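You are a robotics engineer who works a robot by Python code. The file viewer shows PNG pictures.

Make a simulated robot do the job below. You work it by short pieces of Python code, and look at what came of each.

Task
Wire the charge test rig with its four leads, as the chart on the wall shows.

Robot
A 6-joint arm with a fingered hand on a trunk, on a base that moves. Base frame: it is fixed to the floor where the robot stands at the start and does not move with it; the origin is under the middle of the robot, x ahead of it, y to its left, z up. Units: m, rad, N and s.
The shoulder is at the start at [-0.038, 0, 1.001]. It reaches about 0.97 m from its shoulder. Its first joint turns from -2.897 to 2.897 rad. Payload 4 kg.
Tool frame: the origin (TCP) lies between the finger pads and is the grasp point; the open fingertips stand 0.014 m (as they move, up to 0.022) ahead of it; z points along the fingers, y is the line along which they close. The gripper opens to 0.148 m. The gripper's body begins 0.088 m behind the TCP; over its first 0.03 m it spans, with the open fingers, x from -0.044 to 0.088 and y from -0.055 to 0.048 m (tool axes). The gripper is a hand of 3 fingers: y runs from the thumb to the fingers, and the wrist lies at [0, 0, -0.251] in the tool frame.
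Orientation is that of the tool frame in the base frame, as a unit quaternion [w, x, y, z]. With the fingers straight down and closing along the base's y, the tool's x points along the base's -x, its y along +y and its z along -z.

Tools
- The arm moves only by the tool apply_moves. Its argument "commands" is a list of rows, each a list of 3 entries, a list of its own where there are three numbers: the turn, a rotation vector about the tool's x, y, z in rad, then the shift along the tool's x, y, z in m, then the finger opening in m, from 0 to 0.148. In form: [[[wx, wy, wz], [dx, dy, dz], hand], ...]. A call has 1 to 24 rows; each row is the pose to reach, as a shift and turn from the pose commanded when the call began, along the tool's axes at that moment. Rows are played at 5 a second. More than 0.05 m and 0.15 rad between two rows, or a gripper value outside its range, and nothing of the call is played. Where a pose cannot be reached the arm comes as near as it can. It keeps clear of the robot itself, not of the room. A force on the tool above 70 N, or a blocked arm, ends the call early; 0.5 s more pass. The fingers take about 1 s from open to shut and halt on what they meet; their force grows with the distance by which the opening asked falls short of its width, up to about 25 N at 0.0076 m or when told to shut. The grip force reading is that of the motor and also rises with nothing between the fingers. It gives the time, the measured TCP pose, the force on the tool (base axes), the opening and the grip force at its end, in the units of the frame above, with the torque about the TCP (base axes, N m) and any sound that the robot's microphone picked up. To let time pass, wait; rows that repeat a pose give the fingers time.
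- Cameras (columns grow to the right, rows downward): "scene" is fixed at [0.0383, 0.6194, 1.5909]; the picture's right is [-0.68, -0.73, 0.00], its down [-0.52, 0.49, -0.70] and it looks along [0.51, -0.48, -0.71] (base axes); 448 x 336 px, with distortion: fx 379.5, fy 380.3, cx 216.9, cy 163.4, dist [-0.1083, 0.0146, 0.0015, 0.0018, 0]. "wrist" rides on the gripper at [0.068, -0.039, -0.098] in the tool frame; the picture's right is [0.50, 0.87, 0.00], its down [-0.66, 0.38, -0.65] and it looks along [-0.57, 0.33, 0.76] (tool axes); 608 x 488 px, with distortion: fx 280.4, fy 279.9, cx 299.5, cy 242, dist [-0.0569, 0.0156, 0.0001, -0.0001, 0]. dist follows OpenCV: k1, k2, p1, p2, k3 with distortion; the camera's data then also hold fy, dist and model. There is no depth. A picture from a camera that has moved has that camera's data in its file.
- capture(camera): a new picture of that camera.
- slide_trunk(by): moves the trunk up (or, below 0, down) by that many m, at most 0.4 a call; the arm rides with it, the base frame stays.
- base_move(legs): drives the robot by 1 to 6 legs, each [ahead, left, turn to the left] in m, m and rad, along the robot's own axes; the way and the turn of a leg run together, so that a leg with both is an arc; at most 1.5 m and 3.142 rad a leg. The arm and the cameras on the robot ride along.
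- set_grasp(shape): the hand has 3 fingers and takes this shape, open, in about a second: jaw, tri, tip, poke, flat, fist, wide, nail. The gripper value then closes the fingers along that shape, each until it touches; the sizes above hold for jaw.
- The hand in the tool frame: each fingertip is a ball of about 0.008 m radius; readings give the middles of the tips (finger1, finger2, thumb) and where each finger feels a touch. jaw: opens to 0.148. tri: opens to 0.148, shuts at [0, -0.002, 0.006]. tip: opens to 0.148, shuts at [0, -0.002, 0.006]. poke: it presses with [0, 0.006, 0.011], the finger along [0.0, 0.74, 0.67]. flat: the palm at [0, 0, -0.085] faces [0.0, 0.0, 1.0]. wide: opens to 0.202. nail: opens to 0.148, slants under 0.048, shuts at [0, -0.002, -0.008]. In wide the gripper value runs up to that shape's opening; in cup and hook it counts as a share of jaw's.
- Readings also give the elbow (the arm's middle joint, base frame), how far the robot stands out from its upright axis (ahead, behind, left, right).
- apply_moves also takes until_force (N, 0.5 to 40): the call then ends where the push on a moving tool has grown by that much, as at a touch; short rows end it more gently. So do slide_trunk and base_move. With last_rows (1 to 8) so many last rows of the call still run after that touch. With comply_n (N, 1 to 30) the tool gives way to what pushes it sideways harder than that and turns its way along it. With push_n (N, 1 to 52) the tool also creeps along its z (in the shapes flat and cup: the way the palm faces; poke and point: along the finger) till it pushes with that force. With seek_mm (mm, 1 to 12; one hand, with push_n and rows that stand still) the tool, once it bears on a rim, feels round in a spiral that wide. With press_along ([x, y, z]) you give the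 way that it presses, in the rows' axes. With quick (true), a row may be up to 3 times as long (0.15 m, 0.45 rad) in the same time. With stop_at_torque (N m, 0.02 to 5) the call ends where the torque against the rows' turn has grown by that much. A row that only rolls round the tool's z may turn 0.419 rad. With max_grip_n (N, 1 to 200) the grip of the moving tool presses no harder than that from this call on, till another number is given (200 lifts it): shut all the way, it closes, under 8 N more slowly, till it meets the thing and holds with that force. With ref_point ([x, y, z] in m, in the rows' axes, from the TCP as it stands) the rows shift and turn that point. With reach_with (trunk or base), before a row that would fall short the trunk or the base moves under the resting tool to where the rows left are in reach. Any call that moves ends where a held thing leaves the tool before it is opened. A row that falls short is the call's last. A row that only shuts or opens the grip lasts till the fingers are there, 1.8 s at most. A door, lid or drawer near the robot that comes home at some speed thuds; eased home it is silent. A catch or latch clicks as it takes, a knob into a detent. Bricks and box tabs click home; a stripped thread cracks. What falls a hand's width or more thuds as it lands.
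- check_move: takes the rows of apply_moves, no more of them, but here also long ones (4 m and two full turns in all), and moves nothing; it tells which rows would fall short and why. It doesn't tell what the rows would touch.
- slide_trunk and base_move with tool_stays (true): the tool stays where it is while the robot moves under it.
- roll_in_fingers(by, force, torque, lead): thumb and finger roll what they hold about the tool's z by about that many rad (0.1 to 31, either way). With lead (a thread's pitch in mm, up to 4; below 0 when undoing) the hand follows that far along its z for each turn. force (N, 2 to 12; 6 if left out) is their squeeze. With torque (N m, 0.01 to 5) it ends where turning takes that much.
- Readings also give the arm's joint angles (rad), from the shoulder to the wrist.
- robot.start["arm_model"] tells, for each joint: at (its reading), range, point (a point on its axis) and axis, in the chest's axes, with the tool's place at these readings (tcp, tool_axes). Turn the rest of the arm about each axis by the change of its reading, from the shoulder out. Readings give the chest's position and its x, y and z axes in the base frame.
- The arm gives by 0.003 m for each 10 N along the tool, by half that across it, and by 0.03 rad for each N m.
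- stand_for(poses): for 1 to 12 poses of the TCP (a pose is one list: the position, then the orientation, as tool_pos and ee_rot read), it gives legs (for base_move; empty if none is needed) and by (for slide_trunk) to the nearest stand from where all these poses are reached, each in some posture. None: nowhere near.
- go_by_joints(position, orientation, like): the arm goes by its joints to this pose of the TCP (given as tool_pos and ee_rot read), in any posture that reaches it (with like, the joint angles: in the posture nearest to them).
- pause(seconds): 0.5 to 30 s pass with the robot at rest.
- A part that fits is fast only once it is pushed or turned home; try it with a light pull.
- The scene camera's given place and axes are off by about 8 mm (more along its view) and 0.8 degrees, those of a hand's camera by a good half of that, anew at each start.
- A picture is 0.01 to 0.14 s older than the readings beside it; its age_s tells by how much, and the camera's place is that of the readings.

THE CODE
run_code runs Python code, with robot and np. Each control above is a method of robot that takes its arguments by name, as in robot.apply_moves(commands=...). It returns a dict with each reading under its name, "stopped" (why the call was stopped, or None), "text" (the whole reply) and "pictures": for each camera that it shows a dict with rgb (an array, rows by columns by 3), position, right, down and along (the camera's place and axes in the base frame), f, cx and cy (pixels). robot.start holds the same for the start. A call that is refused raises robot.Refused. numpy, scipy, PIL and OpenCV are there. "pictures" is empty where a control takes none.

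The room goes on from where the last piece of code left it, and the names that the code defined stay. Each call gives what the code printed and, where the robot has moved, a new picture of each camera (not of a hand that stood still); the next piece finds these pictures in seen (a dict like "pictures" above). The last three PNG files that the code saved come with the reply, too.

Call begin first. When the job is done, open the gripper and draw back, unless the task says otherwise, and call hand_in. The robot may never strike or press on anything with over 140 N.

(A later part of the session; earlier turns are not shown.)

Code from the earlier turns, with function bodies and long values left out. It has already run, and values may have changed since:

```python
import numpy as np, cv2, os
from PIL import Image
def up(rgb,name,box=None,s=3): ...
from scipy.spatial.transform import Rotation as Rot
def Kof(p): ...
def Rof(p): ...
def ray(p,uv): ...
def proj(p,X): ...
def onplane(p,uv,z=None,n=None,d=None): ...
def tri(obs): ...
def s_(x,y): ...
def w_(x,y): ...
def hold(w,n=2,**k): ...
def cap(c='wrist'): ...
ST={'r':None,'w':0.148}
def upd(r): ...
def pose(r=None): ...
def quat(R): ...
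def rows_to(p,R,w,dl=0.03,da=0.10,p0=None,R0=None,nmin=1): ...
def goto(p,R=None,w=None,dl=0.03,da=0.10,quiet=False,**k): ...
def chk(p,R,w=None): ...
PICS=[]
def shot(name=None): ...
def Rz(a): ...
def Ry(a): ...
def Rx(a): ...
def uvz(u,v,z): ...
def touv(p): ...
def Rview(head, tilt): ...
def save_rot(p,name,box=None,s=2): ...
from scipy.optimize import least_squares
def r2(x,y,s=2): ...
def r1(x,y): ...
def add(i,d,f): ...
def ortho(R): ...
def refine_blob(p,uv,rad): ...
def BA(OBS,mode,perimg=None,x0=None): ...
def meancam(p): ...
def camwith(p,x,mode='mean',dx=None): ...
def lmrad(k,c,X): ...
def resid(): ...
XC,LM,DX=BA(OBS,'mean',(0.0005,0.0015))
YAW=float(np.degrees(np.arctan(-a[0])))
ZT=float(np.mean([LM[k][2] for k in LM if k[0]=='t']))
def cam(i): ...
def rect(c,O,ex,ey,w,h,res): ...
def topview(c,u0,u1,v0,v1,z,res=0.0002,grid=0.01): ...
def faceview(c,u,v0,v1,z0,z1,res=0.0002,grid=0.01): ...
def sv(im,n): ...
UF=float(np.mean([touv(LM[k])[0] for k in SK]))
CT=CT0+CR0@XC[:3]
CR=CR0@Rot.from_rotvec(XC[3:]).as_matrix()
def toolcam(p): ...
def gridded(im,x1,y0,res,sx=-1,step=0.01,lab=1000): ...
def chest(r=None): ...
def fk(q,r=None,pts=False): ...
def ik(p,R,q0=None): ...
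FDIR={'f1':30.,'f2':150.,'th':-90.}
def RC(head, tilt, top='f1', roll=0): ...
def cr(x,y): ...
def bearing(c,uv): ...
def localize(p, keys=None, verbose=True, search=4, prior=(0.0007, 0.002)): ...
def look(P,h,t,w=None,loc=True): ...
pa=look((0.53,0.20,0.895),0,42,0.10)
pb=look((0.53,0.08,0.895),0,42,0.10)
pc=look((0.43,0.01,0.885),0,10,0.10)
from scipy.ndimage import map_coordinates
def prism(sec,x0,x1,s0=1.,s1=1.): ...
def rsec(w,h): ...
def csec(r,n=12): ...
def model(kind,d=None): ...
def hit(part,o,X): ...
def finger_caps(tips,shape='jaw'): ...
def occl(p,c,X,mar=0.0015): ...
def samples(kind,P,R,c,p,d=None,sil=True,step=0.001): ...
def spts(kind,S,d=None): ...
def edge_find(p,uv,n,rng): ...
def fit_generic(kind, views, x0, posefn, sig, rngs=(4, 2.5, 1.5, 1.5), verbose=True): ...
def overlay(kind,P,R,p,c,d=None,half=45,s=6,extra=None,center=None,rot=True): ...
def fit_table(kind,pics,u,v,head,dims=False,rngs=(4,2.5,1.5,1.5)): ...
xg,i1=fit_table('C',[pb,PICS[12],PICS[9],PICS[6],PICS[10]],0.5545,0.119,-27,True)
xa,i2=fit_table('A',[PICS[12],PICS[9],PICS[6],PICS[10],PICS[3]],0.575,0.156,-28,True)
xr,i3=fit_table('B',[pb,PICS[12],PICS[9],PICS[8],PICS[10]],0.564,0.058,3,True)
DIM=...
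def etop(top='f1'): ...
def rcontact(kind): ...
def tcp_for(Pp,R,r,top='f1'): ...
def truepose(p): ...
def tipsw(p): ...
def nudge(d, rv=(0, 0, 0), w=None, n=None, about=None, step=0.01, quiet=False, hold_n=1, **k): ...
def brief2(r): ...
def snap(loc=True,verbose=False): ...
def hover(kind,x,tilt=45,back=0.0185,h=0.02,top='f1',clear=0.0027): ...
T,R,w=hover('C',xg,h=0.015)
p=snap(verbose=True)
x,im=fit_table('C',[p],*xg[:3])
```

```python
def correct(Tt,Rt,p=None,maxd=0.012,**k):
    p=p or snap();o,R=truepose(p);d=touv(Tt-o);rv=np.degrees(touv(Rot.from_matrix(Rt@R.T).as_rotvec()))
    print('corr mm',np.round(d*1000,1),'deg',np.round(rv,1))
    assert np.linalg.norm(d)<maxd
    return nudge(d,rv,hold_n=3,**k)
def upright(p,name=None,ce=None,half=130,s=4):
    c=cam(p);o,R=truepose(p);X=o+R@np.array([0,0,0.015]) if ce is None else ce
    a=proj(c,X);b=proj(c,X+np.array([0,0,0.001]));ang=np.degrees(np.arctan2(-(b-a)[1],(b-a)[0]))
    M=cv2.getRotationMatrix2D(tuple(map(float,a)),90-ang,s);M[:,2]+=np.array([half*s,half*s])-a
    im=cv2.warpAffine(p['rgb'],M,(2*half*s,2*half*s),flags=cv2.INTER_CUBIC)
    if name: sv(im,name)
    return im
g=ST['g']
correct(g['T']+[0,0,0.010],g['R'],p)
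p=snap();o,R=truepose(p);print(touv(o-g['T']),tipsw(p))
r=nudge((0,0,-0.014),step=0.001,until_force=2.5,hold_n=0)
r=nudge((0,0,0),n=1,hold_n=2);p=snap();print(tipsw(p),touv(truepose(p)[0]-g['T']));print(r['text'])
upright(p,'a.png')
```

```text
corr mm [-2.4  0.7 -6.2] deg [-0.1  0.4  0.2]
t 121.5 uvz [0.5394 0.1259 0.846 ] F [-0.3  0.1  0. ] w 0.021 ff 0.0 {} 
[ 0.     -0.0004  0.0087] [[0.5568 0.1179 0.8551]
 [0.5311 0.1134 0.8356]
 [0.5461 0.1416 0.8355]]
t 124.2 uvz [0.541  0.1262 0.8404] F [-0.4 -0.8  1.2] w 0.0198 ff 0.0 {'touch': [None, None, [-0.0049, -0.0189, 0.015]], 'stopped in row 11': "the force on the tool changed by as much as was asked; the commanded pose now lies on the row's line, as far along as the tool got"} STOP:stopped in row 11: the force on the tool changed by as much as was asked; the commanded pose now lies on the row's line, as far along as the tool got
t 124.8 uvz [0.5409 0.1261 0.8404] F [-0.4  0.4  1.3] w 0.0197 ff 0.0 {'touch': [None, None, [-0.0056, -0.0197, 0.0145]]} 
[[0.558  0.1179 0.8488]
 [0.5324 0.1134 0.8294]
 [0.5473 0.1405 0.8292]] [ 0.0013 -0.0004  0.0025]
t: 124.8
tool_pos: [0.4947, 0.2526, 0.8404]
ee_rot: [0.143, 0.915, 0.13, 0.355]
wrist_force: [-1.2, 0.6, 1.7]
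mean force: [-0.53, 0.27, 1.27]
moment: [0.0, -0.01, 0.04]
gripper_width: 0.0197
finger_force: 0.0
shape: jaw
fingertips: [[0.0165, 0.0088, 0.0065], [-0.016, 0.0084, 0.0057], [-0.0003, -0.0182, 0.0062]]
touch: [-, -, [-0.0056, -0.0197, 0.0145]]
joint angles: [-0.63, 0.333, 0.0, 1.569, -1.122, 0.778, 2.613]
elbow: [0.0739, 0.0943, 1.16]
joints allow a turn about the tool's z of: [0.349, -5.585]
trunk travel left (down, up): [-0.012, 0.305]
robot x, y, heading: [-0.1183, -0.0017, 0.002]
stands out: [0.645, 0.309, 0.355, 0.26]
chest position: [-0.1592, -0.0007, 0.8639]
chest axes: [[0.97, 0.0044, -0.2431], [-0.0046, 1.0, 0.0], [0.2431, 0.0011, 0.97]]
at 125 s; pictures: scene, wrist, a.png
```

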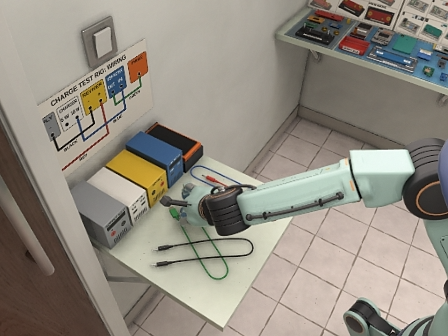

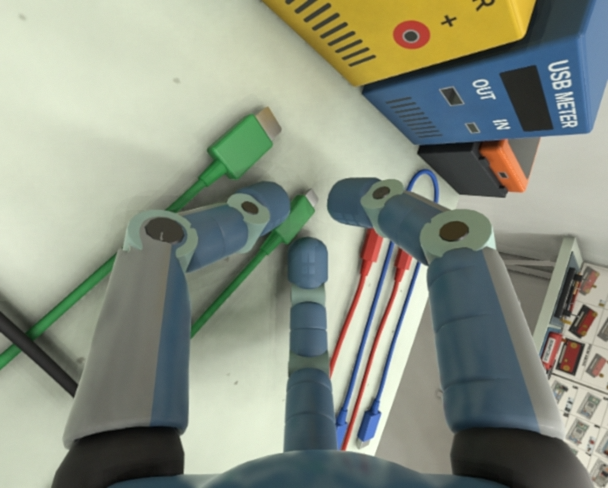

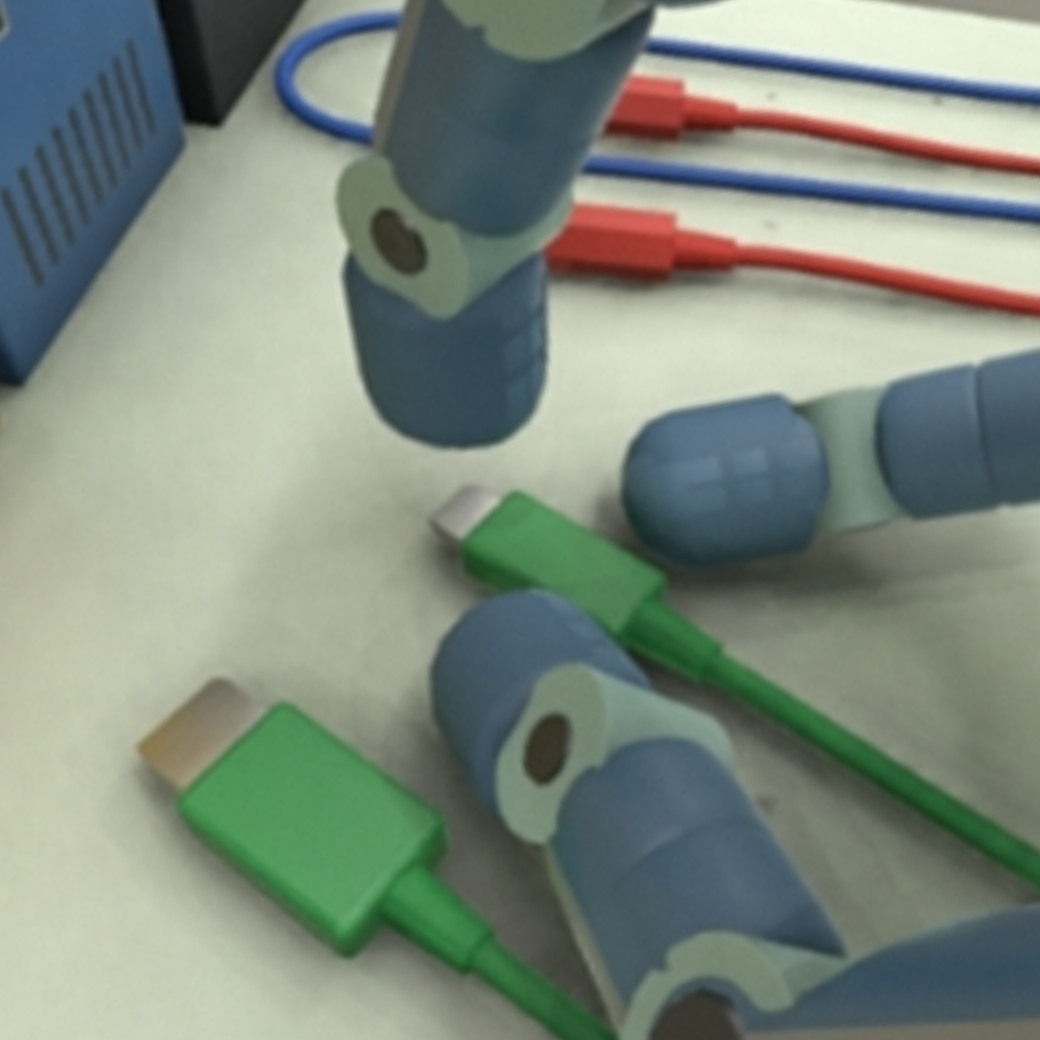

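```python
r=nudge((-0.0008,0.0004,-0.002),n=2,hold_n=2)
r=nudge((0,0,0),w=0.006,n=1,hold_n=5,max_grip_n=10);print(r['fingertips'])
p=snap();print(tipsw(p));upright(p,'a.png')
```

```text
t 125.7 uvz [0.541  0.1261 0.84  ] F [2.  1.2 6.2] w 0.0195 ff 0.0 {'touch': [None, None, [-0.005, -0.0189, 0.0151]]} 
t 127.5 uvz [0.5401 0.1262 0.8382] F [0.5 0.5 2.5] w 0.0112 ff 4.2 {'touch': [None, [-0.0076, 0.0029, 0.0096], [-0.0037, -0.0083, 0.0071]]} 
[[0.0066, 0.0023, 0.0033], [-0.0072, 0.0079, 0.0039], [-0.0003, -0.0108, 0.0035]]
[[0.5476 0.1237 0.8401]
 [0.5367 0.1161 0.8332]
 [0.5435 0.1347 0.8311]]
at 128 s; pictures: scene, wrist, a.png
```

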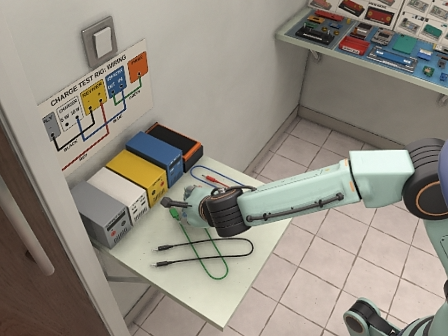

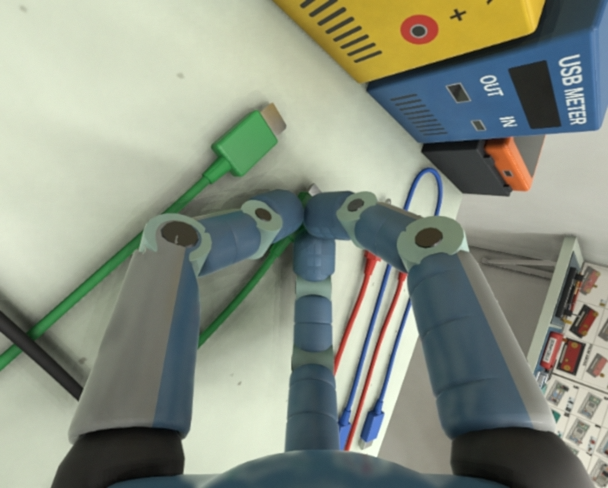

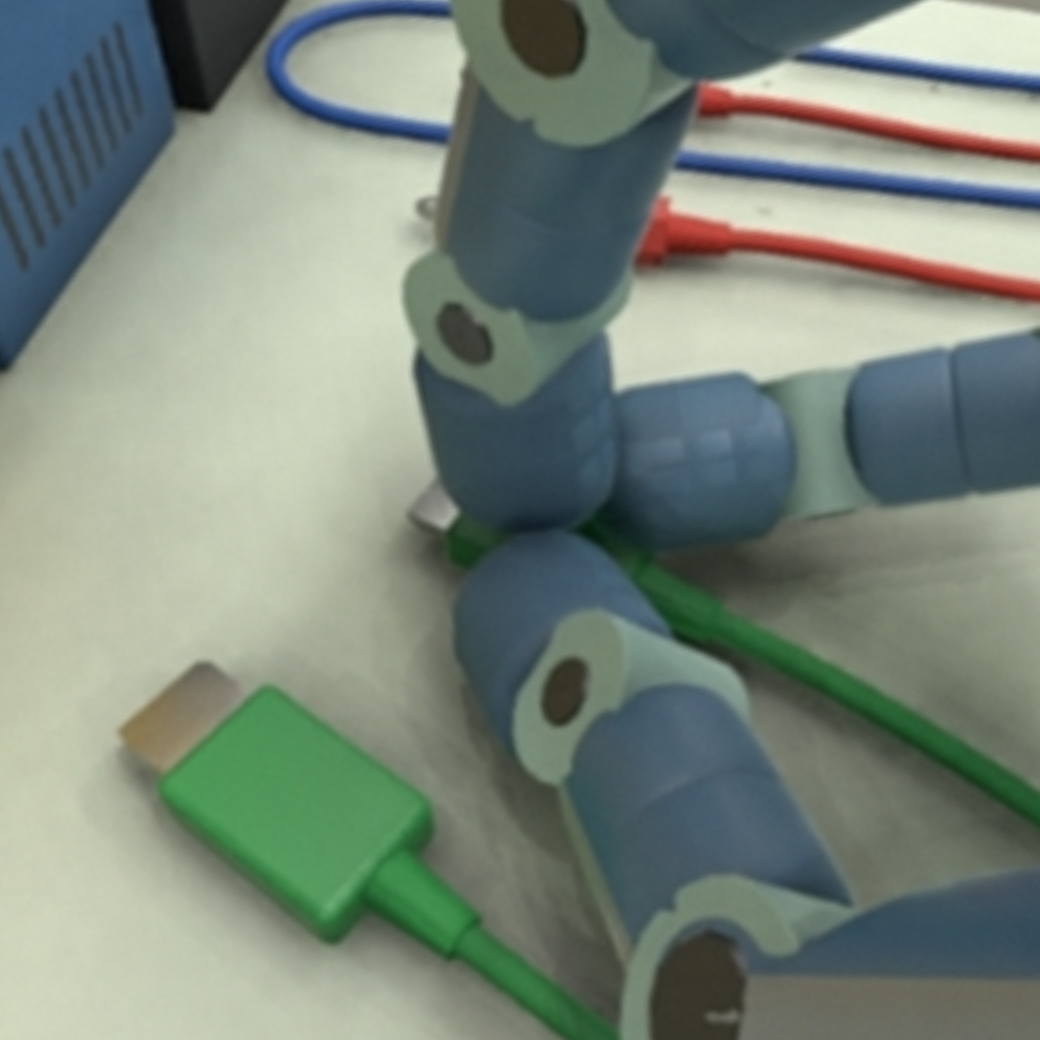

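```python
r=nudge((0,0,0.008),step=0.002,hold_n=3);print(r['fingertips'])
p=snap();print(tipsw(p));upright(p,'a.png')
```

```text
t 129.0 uvz [0.5402 0.1259 0.8458] F [-0.   0.1  0.1] w 0.011 ff 4.7 {'touch': [None, [-0.0078, 0.0039, 0.0124], [-0.0038, -0.0072, 0.0075]]} 
[[0.0066, 0.0023, 0.0033], [-0.0076, 0.0067, 0.0047], [-0.0003, -0.0108, 0.0035]]
[[0.548  0.1225 0.8486]
 [0.5374 0.1157 0.8406]
 [0.5439 0.1336 0.8396]]
at 129 s; pictures: scene, wrist, a.png
```

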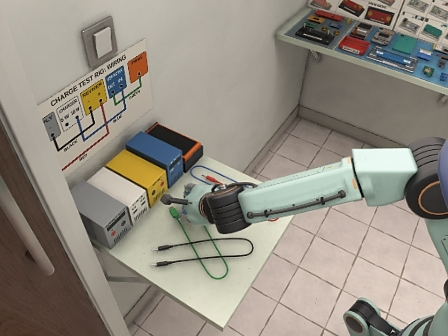

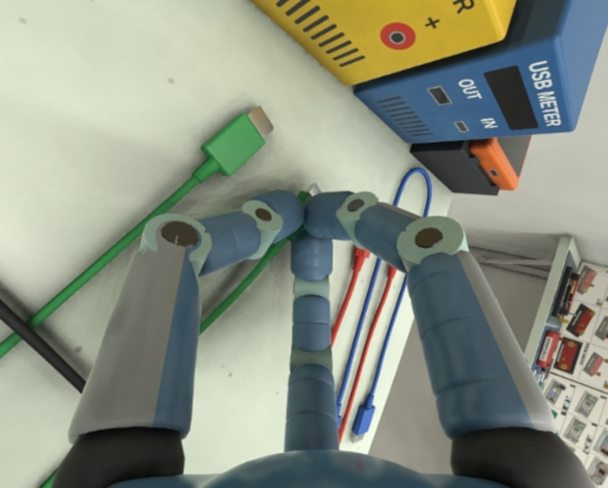

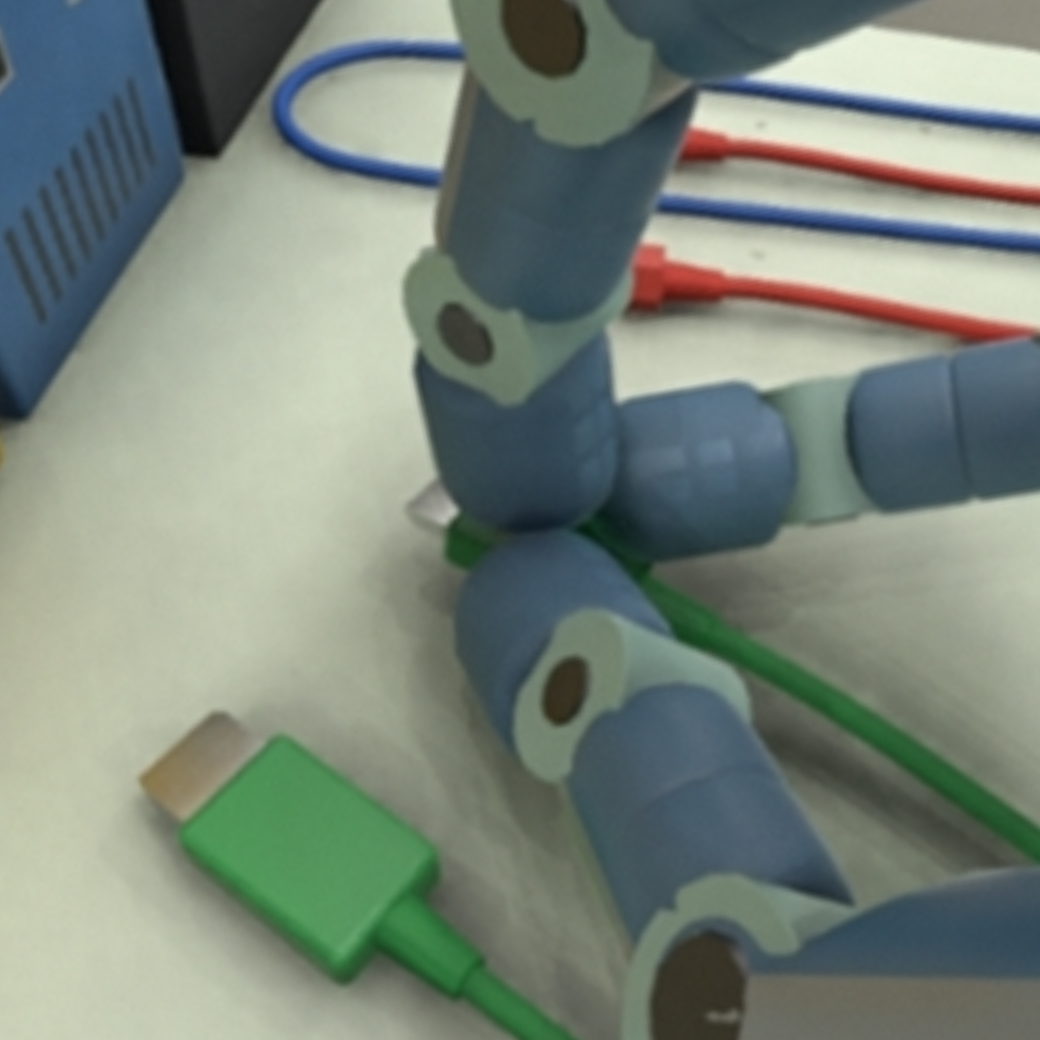

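```python
def fit_hand(kind,pics,Pt,Rt,sig=(.002,.002,.002,5,5,5),rngs=(4,2.5,1.5,1.5),verbose=True):
    # Pt,Rt: plug pose in tool frame ; x: shift along plug axes, rotation about plug axes (deg) about a point 15 mm behind the front
    def pf(x,iv):
        R=Rt@Rot.from_rotvec(np.radians(x[3:])).as_matrix();b=np.array([0.015,0,0])
        return Pt-Rt@b+Rt@x[:3]+R@b,R,None
    views=[(p,toolcam(p)) for p in pics]
    x=fit_generic(kind,views,np.zeros(6),pf,sig,rngs,verbose);P,R,_=pf(x,0);return P,R
def occl(p,c,X,mar=0.0008):
    if p.get('tips') is None: return np.zeros(len(X),bool)
    Rt=Rof(c)@CR.T;ot=c['position']-Rt@CT;Xt=(X-ot)@Rt;bad=np.zeros(len(X),bool)
    d=Xt-CT;L=np.linalg.norm(d,axis=1);d=d/L[:,None]
    for a,b,r in finger_caps(p['tips']):
        for s in np.linspace(0,1,8):
            q=a+(b-a)*s-CT;t=d@q
            bad|=(np.linalg.norm(q-d*t[:,None],axis=1)<r+mar)&(t<L+0.001)
    return bad
pg=PICS[-2];o,Rr=truepose(pg)
Pw=uvz(xg[0],xg[1],ZT+DIM['C']['H']/2);Rw=Rz(YAW+xg[2])
Pt0,Rt0=Rr.T@(Pw-o),Rr.T@Rw
i0=overlay('C',Pt0,Rt0,p,toolcam(p),None,50,7,rot=False)
Pt,Rt=fit_hand('C',[p],Pt0,Rt0)
sv(np.hstack([np.rot90(i0),np.rot90(overlay('C',Pt,Rt,p,toolcam(p),None,50,7,rot=False))]),'a.png')
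print('tips in plug frame',(np.array(p['tips'])-Pt)@Rt)
print('touch',(np.array(ST['r']['touch'][1:])-Pt)@Rt)
```

```text
fit n 34 rms 0.23 x [ 0.0002  0.0002 -0.0007  1.9315 -5.0039  2.4018] sd [0.0007 0.0009 0.0013 3.3107 1.3195 1.3527]
tips in plug frame [[-0.0088  0.0013  0.017 ]
 [-0.0161 -0.0096  0.0098]
 [-0.0179  0.0093  0.0085]]
touch [[-0.0123 -0.0077  0.0028]
 [-0.0165  0.0042  0.0048]]
at 129 s; pictures: a.png
```

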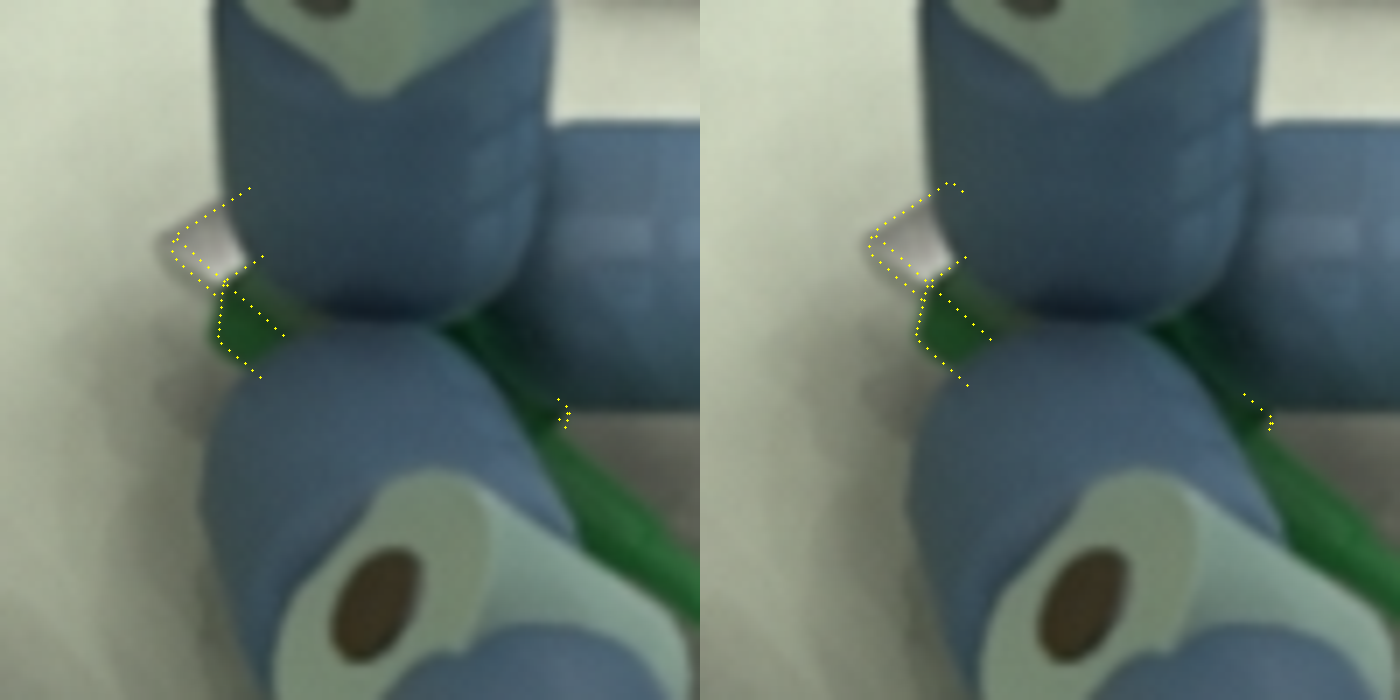

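```python
def tool_for(Pw,Rw,Pt,Rt):
    R=Rw@Rt.T;return Pw-R@Pt,R
for h in (-35,-45,-55,-65,-80):
    T,R=tool_for(uvz(0.44,0.08,ZT+0.006),Rz(YAW+h),Pt0,Rt0);print(h,ik(T,R),chk(T,R)['text'].split('\n')[0])
```

```text
-35 (array([-0.6883,  0.0978,  0.    ,  1.9525, -1.2285,  0.8628,  2.9061]), np.float64(4.639296822655243e-08)) every row is in reach
-45 (array([-0.721 ,  0.1719,  0.    ,  1.8471, -1.1516,  1.0185,  2.9782]), np.float64(3.7875387502343214e-08)) every row is in reach
-55 (array([-0.7373,  0.2505,  0.    ,  1.726 , -1.075 ,  1.1645,  3.0415]), np.float64(3.2674047929855846e-08)) every row is in reach
-65 (array([-0.7397,  0.3324,  0.    ,  1.5911, -1.0011,  1.3042,  3.0988]), np.float64(3.775540894216869e-08)) would fall short: row 5 (row 5: joint 6 at its end (1 is at the shoulder); short by 0.021 m and 0.122 rad; another posture of the arm reaches the last pose; with reach_with the robot looks for a place from which the rows are in reach)
-80 (array([-0.7228,  0.4604,  0.    ,  1.3646, -0.8977,  1.5089,  3.178 ]), np.float64(4.633126095774634e-08)) would fall short: row 6, 7 (row 6: joint 6 at its end (1 is at the shoulder); short by 0.017 m and 0.14 rad; another posture of the arm reaches the last pose; with reach_with the robot looks for a place from which the rows are in reach)
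at 129 s; pictures: scene, wrist
```

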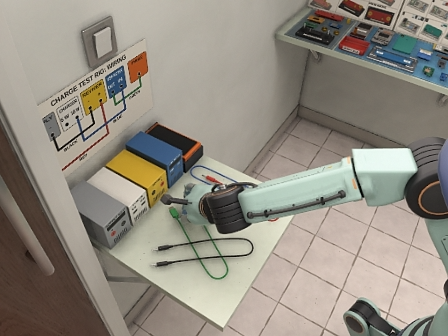

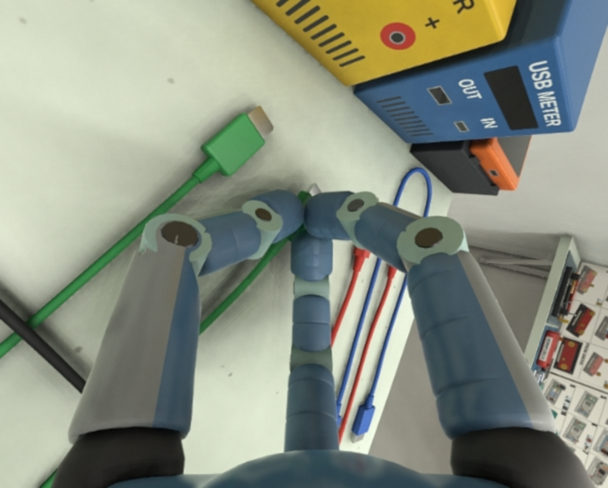

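```python
def carry(u,v,z,h,Pt,Rt,pitch=0,dl=0.012,**k):
    T,R=tool_for(uvz(u,v,z),Rz(YAW+h)@Ry(pitch),Pt,Rt)
    c=chk(T,R)['text'].split('\n')[0]
    if 'every row' not in c: raise RuntimeError(c)
    return goto(T,R,dl=dl,da=0.06,**k)
carry(0.51,0.085,ZT+0.018,-38,Pt0,Rt0)
carry(0.445,0.075,ZT+0.012,-45,Pt0,Rt0)
nudge((0,0,0),n=1,hold_n=3);p=snap();print(p['tips']);upright(p,'a.png')
```

```text
t 130.4 uvz [0.4959 0.0943 0.8532] F [-0.5 -0.4 -0.4] w 0.0105 ff 4.9 {'touch': [None, [-0.0074, 0.0037, 0.0119], [-0.0031, -0.0061, 0.0068]]} 
t 132.1 uvz [0.4341 0.0885 0.8459] F [ 1.  -0.6  0. ] w 0.0112 ff 4.5 {'touch': [None, [-0.0063, 0.003, 0.0123], [-0.0037, -0.0068, 0.0066]]} 
t 133.0 uvz [0.4337 0.0887 0.8455] F [-0.1  0.1 -0.2] w 0.0094 ff 4.3 {'touch': [None, [-0.0072, 0.0031, 0.012], [-0.0036, -0.0067, 0.0081]]} 
[[0.0066, 0.0033, 0.0027], [-0.0066, 0.0083, 0.0056], [0.0002, -0.0116, 0.0046]]
at 133 s; pictures: scene, wrist, a.png
```

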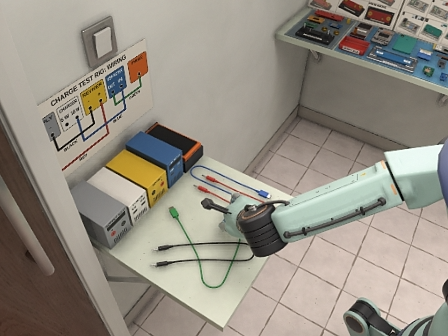

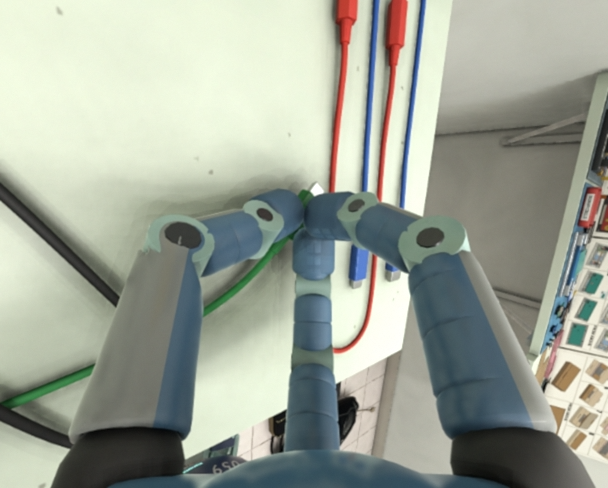

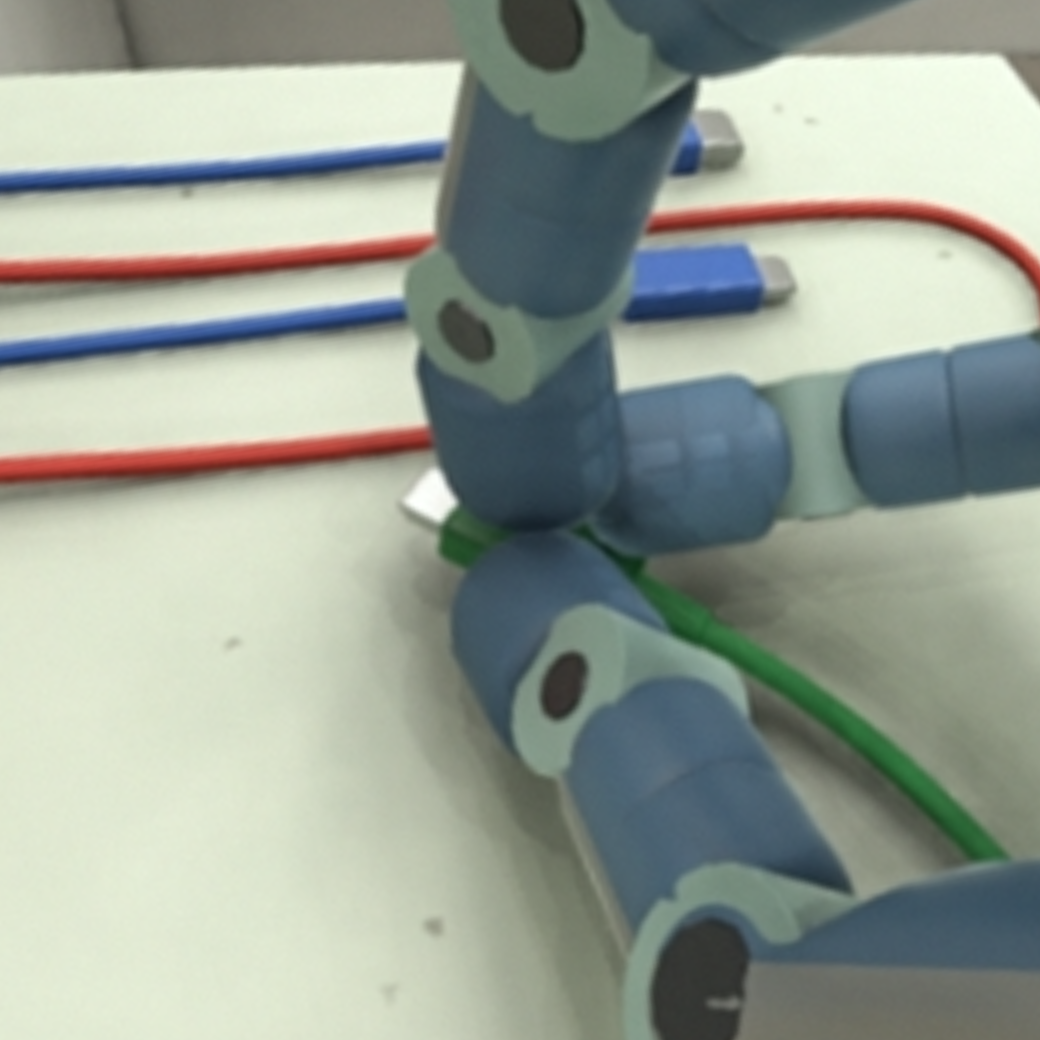

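```python
def tipsnow(r=None):
    r=r or ST['r'];o,R=pose(r);return touv(o+np.array(r['fingertips'])@R.T)
def tw(r=None):
    t=tipsnow(r);print('   tips z-ZT',np.round((t[:,2]-ZT)*1000,1),'side gap',round(np.linalg.norm(t[1]-t[2])*1000,1),'tool',np.round(np.array((r or ST['r'])['fingertips'])*1000,1).tolist())
r=nudge((0,0,-0.012),step=0.001,until_force=2,hold_n=0);tw()
r=nudge((0,0,0),w=0.019,n=1,hold_n=4);tw()
r=nudge((0,0,-0.008),step=0.001,until_force=4,hold_n=0);tw()
r=nudge((0,0,0),n=1,hold_n=2);tw()
p=snap();x,im=fit_table('C',[p],0.445,0.075,-45);sv(im,'b.png');print(tipsw(p))
upright(p,'a.png')
```

```text
t 135.3 uvz [0.4333 0.0897 0.8393] F [-0.7 -0.8  1.1] w 0.009 ff 4.5 {'touch': [None, [-0.006, 0.0027, 0.011], [-0.0025, -0.0073, 0.0077]], 'stopped in row 9': "the force on the tool changed by as much as was asked; the commanded pose now lies on the row's line, as far along as the tool got"} STOP:stopped in row 9: the force on the tool changed by as much as was asked; the commanded pose now lies on the row's line, as far along as the tool got
   tips z-ZT [22.5 14.2 11.9] side gap 17.9 tool [[6.6, 3.3, 2.7], [-6.0, 6.3, 5.1], [0.4, -10.4, 5.4]]
t 136.8 uvz [0.4331 0.0896 0.8396] F [-0.1 -0.6  1.8] w 0.0193 ff 0.3 {'touch': [None, None, [-0.0058, -0.0179, 0.0155]]} 
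   tips z-ZT [27.4  9.7 10.1] side gap 28.5 tool [[15.4, 9.7, 6.9], [-14.6, 9.0, 5.8], [0.1, -15.4, 5.7]]
t 138.2 uvz [0.4323 0.0898 0.8407] F [-0.5 -1.   2.9] w 0.0193 ff 0.1 {'touch': [None, None, [-0.0053, -0.0194, 0.0151]], 'stopped in row 4': "the force on the tool changed by as much as was asked; the commanded pose now lies on the row's line, as far along as the tool got"} STOP:stopped in row 4: the force on the tool changed by as much as was asked; the commanded pose now lies on the row's line, as far along as the tool got
   tips z-ZT [28.6 10.7  9.4] side gap 30.4 tool [[15.4, 9.7, 6.9], [-14.6, 9.0, 5.8], [-0.2, -17.7, 6.9]]
t 138.9 uvz [0.4322 0.0896 0.8408] F [-0.2 -0.7  3.5] w 0.0193 ff 0.0 {'touch': [None, None, [-0.0052, -0.0201, 0.015]]} 
   tips z-ZT [28.7 10.8  9.5] side gap 30.4 tool [[15.4, 9.7, 6.9], [-14.6, 9.0, 5.8], [-0.2, -17.7, 6.9]]
fit n 102 rms 0.26 x [  0.4437   0.0757 -47.6232] sd [0.0001 0.0001 0.2917]
[[0.4447 0.0747 0.8483]
 [0.4209 0.0785 0.8303]
 [0.4427 0.0997 0.8291]]
at 139 s; pictures: scene, wrist, b.png, a.png
```

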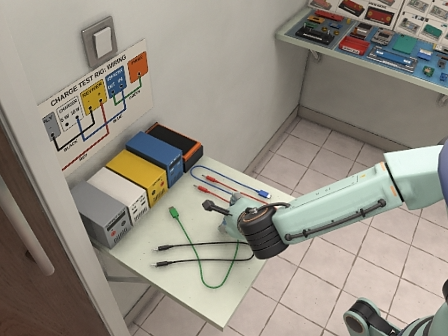

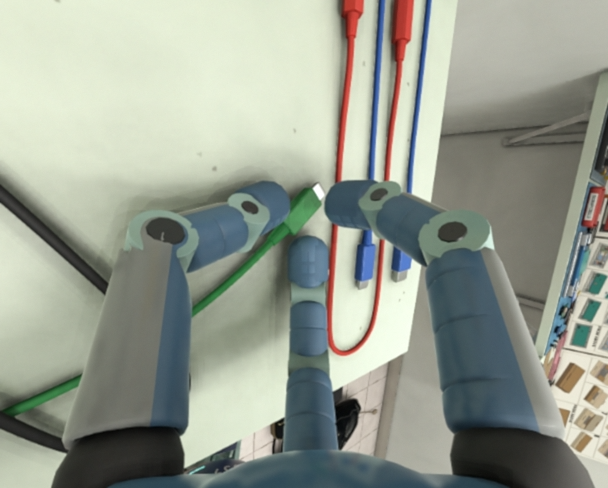

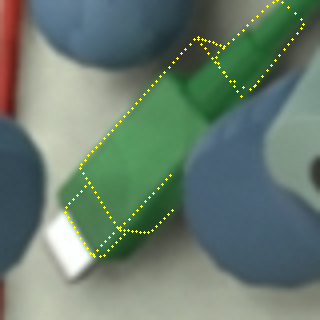

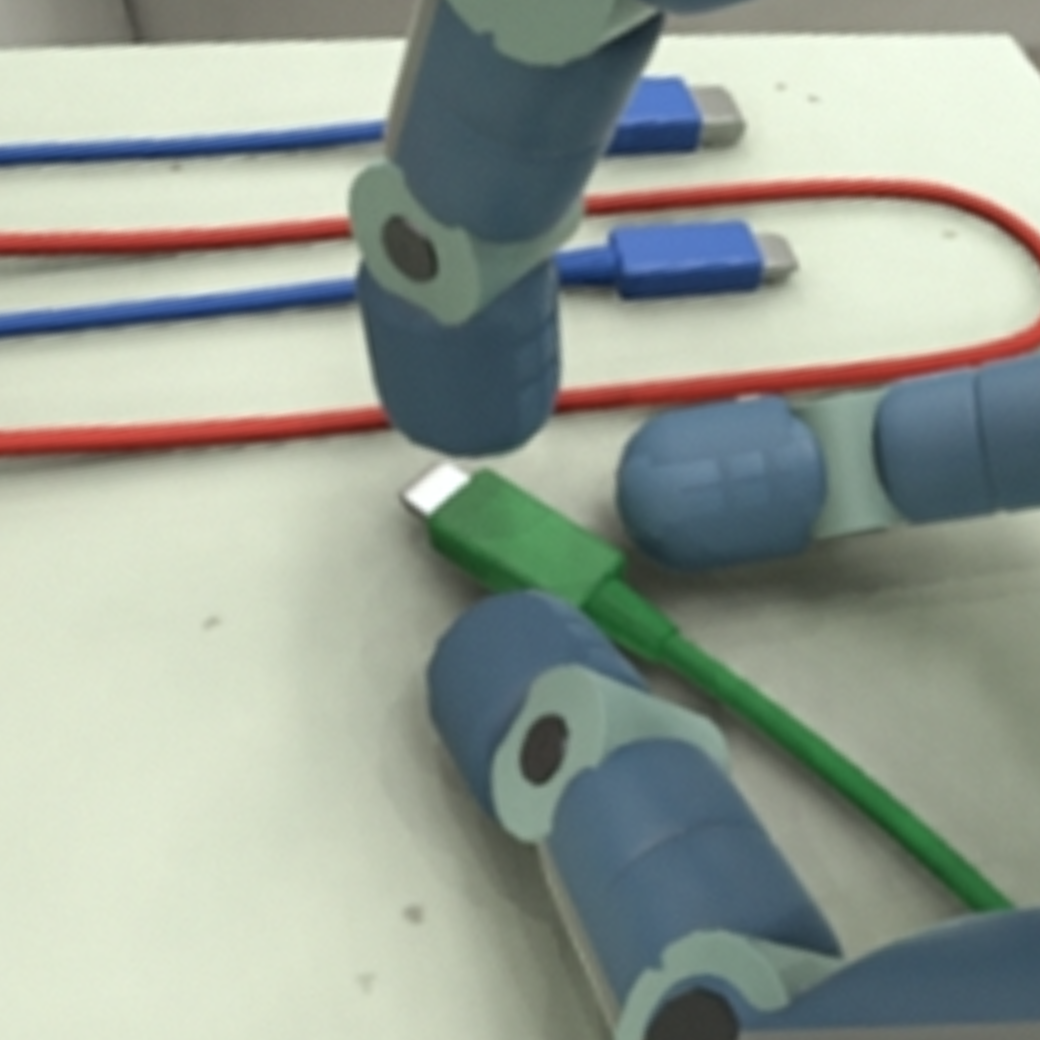

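```python
def cmask(p,col):
    I=p['rgb'].astype(float);R,G,B=I[...,0],I[...,1],I[...,2];S=I.sum(2)+20
    if col=='g': return np.clip(((G-np.maximum(R,B))/S-0.04)/0.06,0,1)
    if col=='r': return np.clip(((R-np.maximum(G,B))/S-0.08)/0.08,0,1)
    if col=='b': return np.clip(((B-G)/S-0.09)/0.05,0,1)
    if col=='k': return np.clip((115-I.max(2))/30,0,1)*np.clip(1-(abs(B-R)-10)/10,0,1)
def coarse(kind,col,p,u,v,h,du=0.008,dh=12):
    D=DIM[kind];c=cam(p);m=cmask(p,col)
    xs,ys=np.meshgrid(np.arange(-D['L']-0.016,0.008,0.001),np.arange(-0.014,0.0141,0.001));L=np.c_[xs.ravel(),ys.ravel(),np.zeros(xs.size)]
    best=None;P0=uvz(u,v,ZT+D['H']/2);R0=Rz(YAW+h);o=R0.T@(c['position']-P0)
    far=o+(L-o)*2
    ins=sum(hit(mm,o,far) for mm in (model(kind)[0],model(kind)[2]))>0
    wt=np.where(ins,1.,-1.);wt[(abs(L[:,1])<0.004)&(L[:,0]<-D['L']-0.009)]=0
    vis=(~occl(p,c,P0+L@R0.T))
    for hh in np.arange(h-dh,h+dh+1,3):
        Lw=L@Rz(YAW+hh).T
        for a in np.arange(-du,du+1e-6,0.001):
            for b in np.arange(-du,du+1e-6,0.001):
                X=uvz(u+a,v+b,ZT+D['H']/2)+Lw;Xc=(X-c['position'])@Rof(c);x=Xc[:,0]/Xc[:,2];y=Xc[:,1]/Xc[:,2];rr=x*x+y*y;f=1+c['dist'][0]*rr+c['dist'][1]*rr*rr
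                px=np.clip(np.round(c['f']*x*f+c['cx']).astype(int),0,607);py=np.clip(np.round(c['fy']*y*f+c['cy']).astype(int),0,487)
                s=(m[py,px]*wt).sum()
                if best is None or s>best[0]: best=(s,u+a,v+b,hh)
    return best[1:]
def find(kind,col,pics,u,v,h,du=0.008,dh=12,name='b.png'):
    c0=coarse(kind,col,pics[0],u,v,h,du,dh);x,im=fit_table(kind,pics,*c0,rngs=(2.5,1.5,1.5))
    if name: sv(im,name)
    return x
xg=find('C','g',[p],0.447,0.072,-46)
def RC2(head,tilt,top='f1',roll=0): return RC(head,tilt,top,roll)
r=nudge((0,0,0.004),hold_n=2)
R=RC(xg[2],45,'f1',2.3);d=Rz(YAW+xg[2])[:,0]
T=tcp_for(uvz(xg[0],xg[1],ZT+0.0125)-0.0195*d,R,rcontact('C'))
correct(T+[0,0,0.002],R)
r=nudge((0,0,-0.009),step=0.001,until_force=5,hold_n=0);tw()
r=nudge((0,0,-0.001),n=1,hold_n=2);tw()
r=nudge((0,0,-0.001),w=0.015,n=2,hold_n=3,max_grip_n=200);tw()
p=snap();upright(p,'a.png')
```

```text
fit n 102 rms 0.37 x [  0.4473   0.0719 -47.0817] sd [0.0001 0.0001 0.2573]
t 139.7 uvz [0.4325 0.0894 0.8427] F [ 0.2 -0.   0. ] w 0.0191 ff 0.0 {} 
corr mm [ 0.9 -3.5  1.8] deg [ 1.3 -1.5 -1.6]
t 140.6 uvz [0.4338 0.0857 0.8458] F [ 0.1 -0.3  0. ] w 0.019 ff 0.1 {} 
t 142.8 uvz [0.434  0.0845 0.8388] F [1.9 1.4 4.7] w 0.0189 ff 0.0 {'touch': [None, [-0.0184, 0.0061, 0.0128], [-0.005, -0.0182, 0.0145]]} 
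   tips z-ZT [26.6  8.3  9.1] side gap 29.8 tool [[15.4, 9.7, 6.9], [-14.6, 9.0, 5.8], [0.3, -16.8, 6.2]]
t 143.5 uvz [0.4339 0.0844 0.8386] F [0.9 0.8 3.9] w 0.02 ff 0.0 {'touch': [None, [-0.0224, 0.0083, 0.0109], [-0.0057, -0.0183, 0.0138]]} 
   tips z-ZT [26.4  8.   9.5] side gap 30.1 tool [[15.4, 9.7, 6.9], [-15.1, 9.3, 5.7], [0.1, -16.7, 5.2]]
t 145.2 uvz [0.4334 0.0843 0.8375] F [-0.7  0.2  4.7] w 0.0146 ff 1.1 {'touch': [None, [-0.01, 0.0018, 0.0081], [-0.0041, -0.0085, 0.008]]} 
   tips z-ZT [22.6 13.  10.4] side gap 21.9 tool [[9.5, 6.1, 3.9], [-6.9, 7.7, 3.7], [0.7, -12.8, 4.6]]
at 145 s; pictures: scene, wrist, b.png, a.png
```

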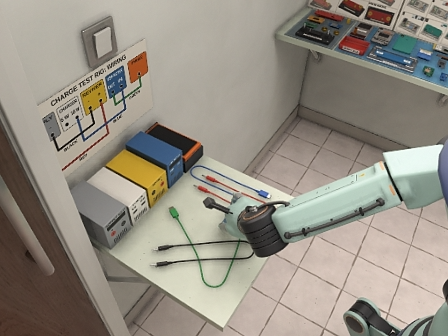

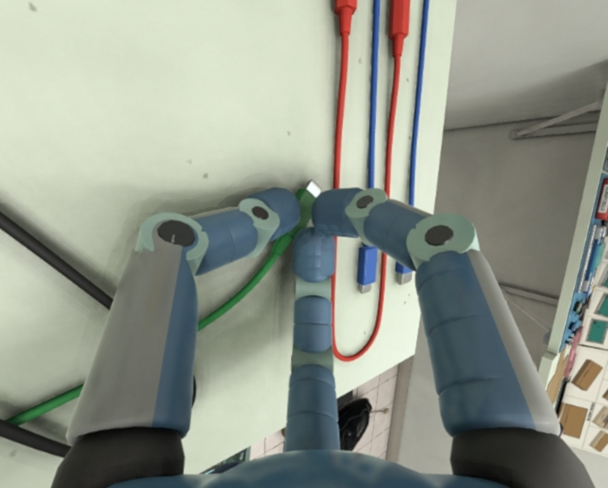

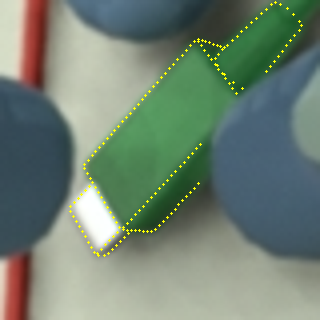

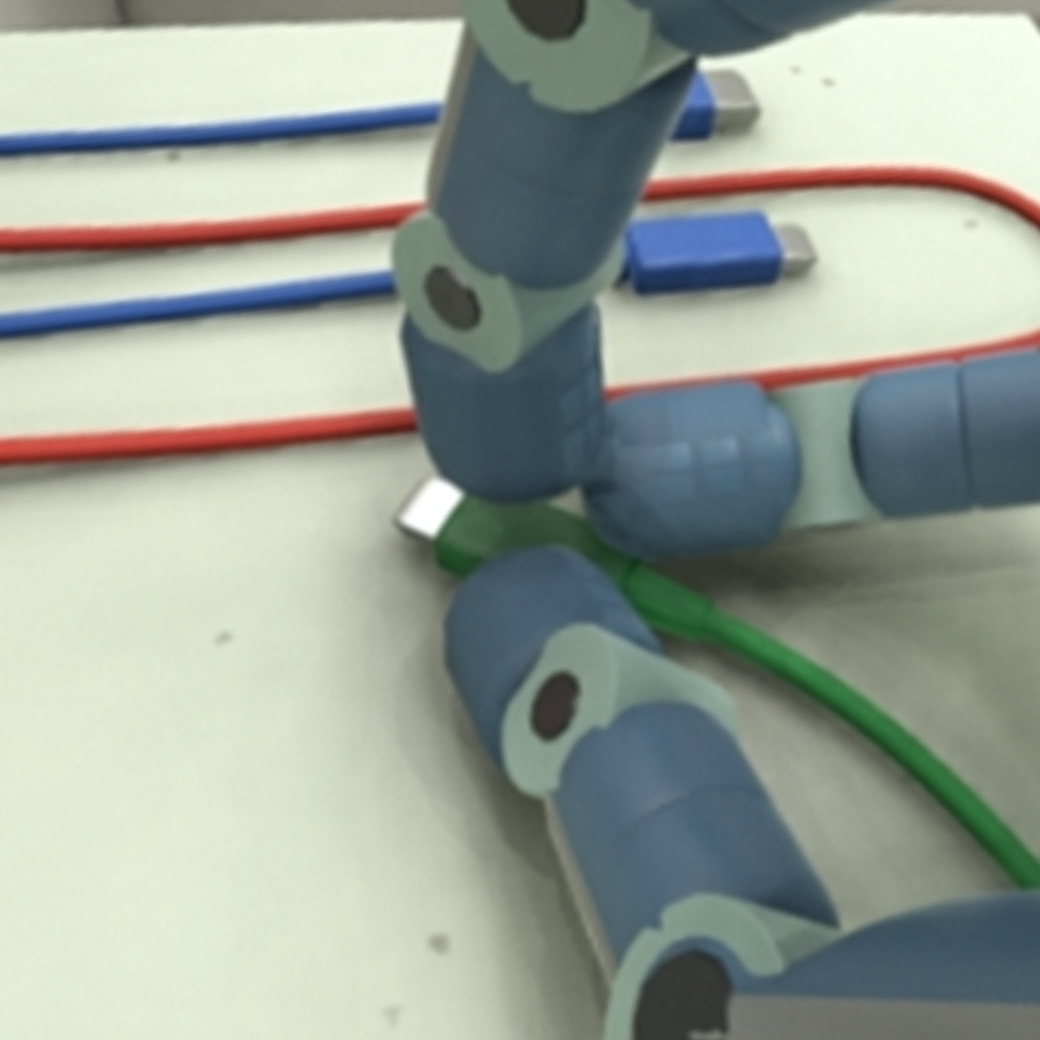

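```python
for i in range(3):
    r=nudge((0,0,-0.0015),n=2,hold_n=2);tw()
p=snap();upright(p,'a.png')
```

```text
t 146.2 uvz [0.4337 0.0863 0.8376] F [ 0.4 -0.3  7.4] w 0.0136 ff 0.9 {'touch': [None, [-0.0103, 0.0031, 0.0081], [-0.0042, -0.011, 0.0122]]} 
   tips z-ZT [23.6 13.1  9.8] side gap 20.9 tool [[12.4, 7.0, 5.4], [-6.9, 7.7, 3.7], [-0.2, -12.1, 5.1]]
t 147.1 uvz [0.4339 0.0865 0.8371] F [ 0.5  0.9 12.8] w 0.0137 ff 0.6 {'touch': [None, [-0.0098, 0.0046, 0.007], [-0.0034, -0.0122, 0.0127]]} 
   tips z-ZT [23.1 12.6  9.3] side gap 22.2 tool [[12.4, 7.0, 5.4], [-7.2, 8.9, 4.0], [-0.2, -12.1, 5.1]]
t 147.4 uvz [0.4339 0.0865 0.8371] F [ 0.5  1.4 11.9] w 0.0137 ff 0.4 {'touch': [None, [-0.0084, 0.0042, 0.0078], [-0.0038, -0.0122, 0.0116]], 'out of reach, approached as far as the arm can': 'row 1 (row 1: joint 6 at its end (1 is at the shoulder); short by 0.004 m and 0.017 rad)'} 
   tips z-ZT [23.1 12.6  9.3] side gap 22.2 tool [[12.4, 7.0, 5.4], [-7.2, 8.9, 4.0], [-0.2, -12.1, 5.1]]
at 147 s; pictures: scene, wrist, a.png
```

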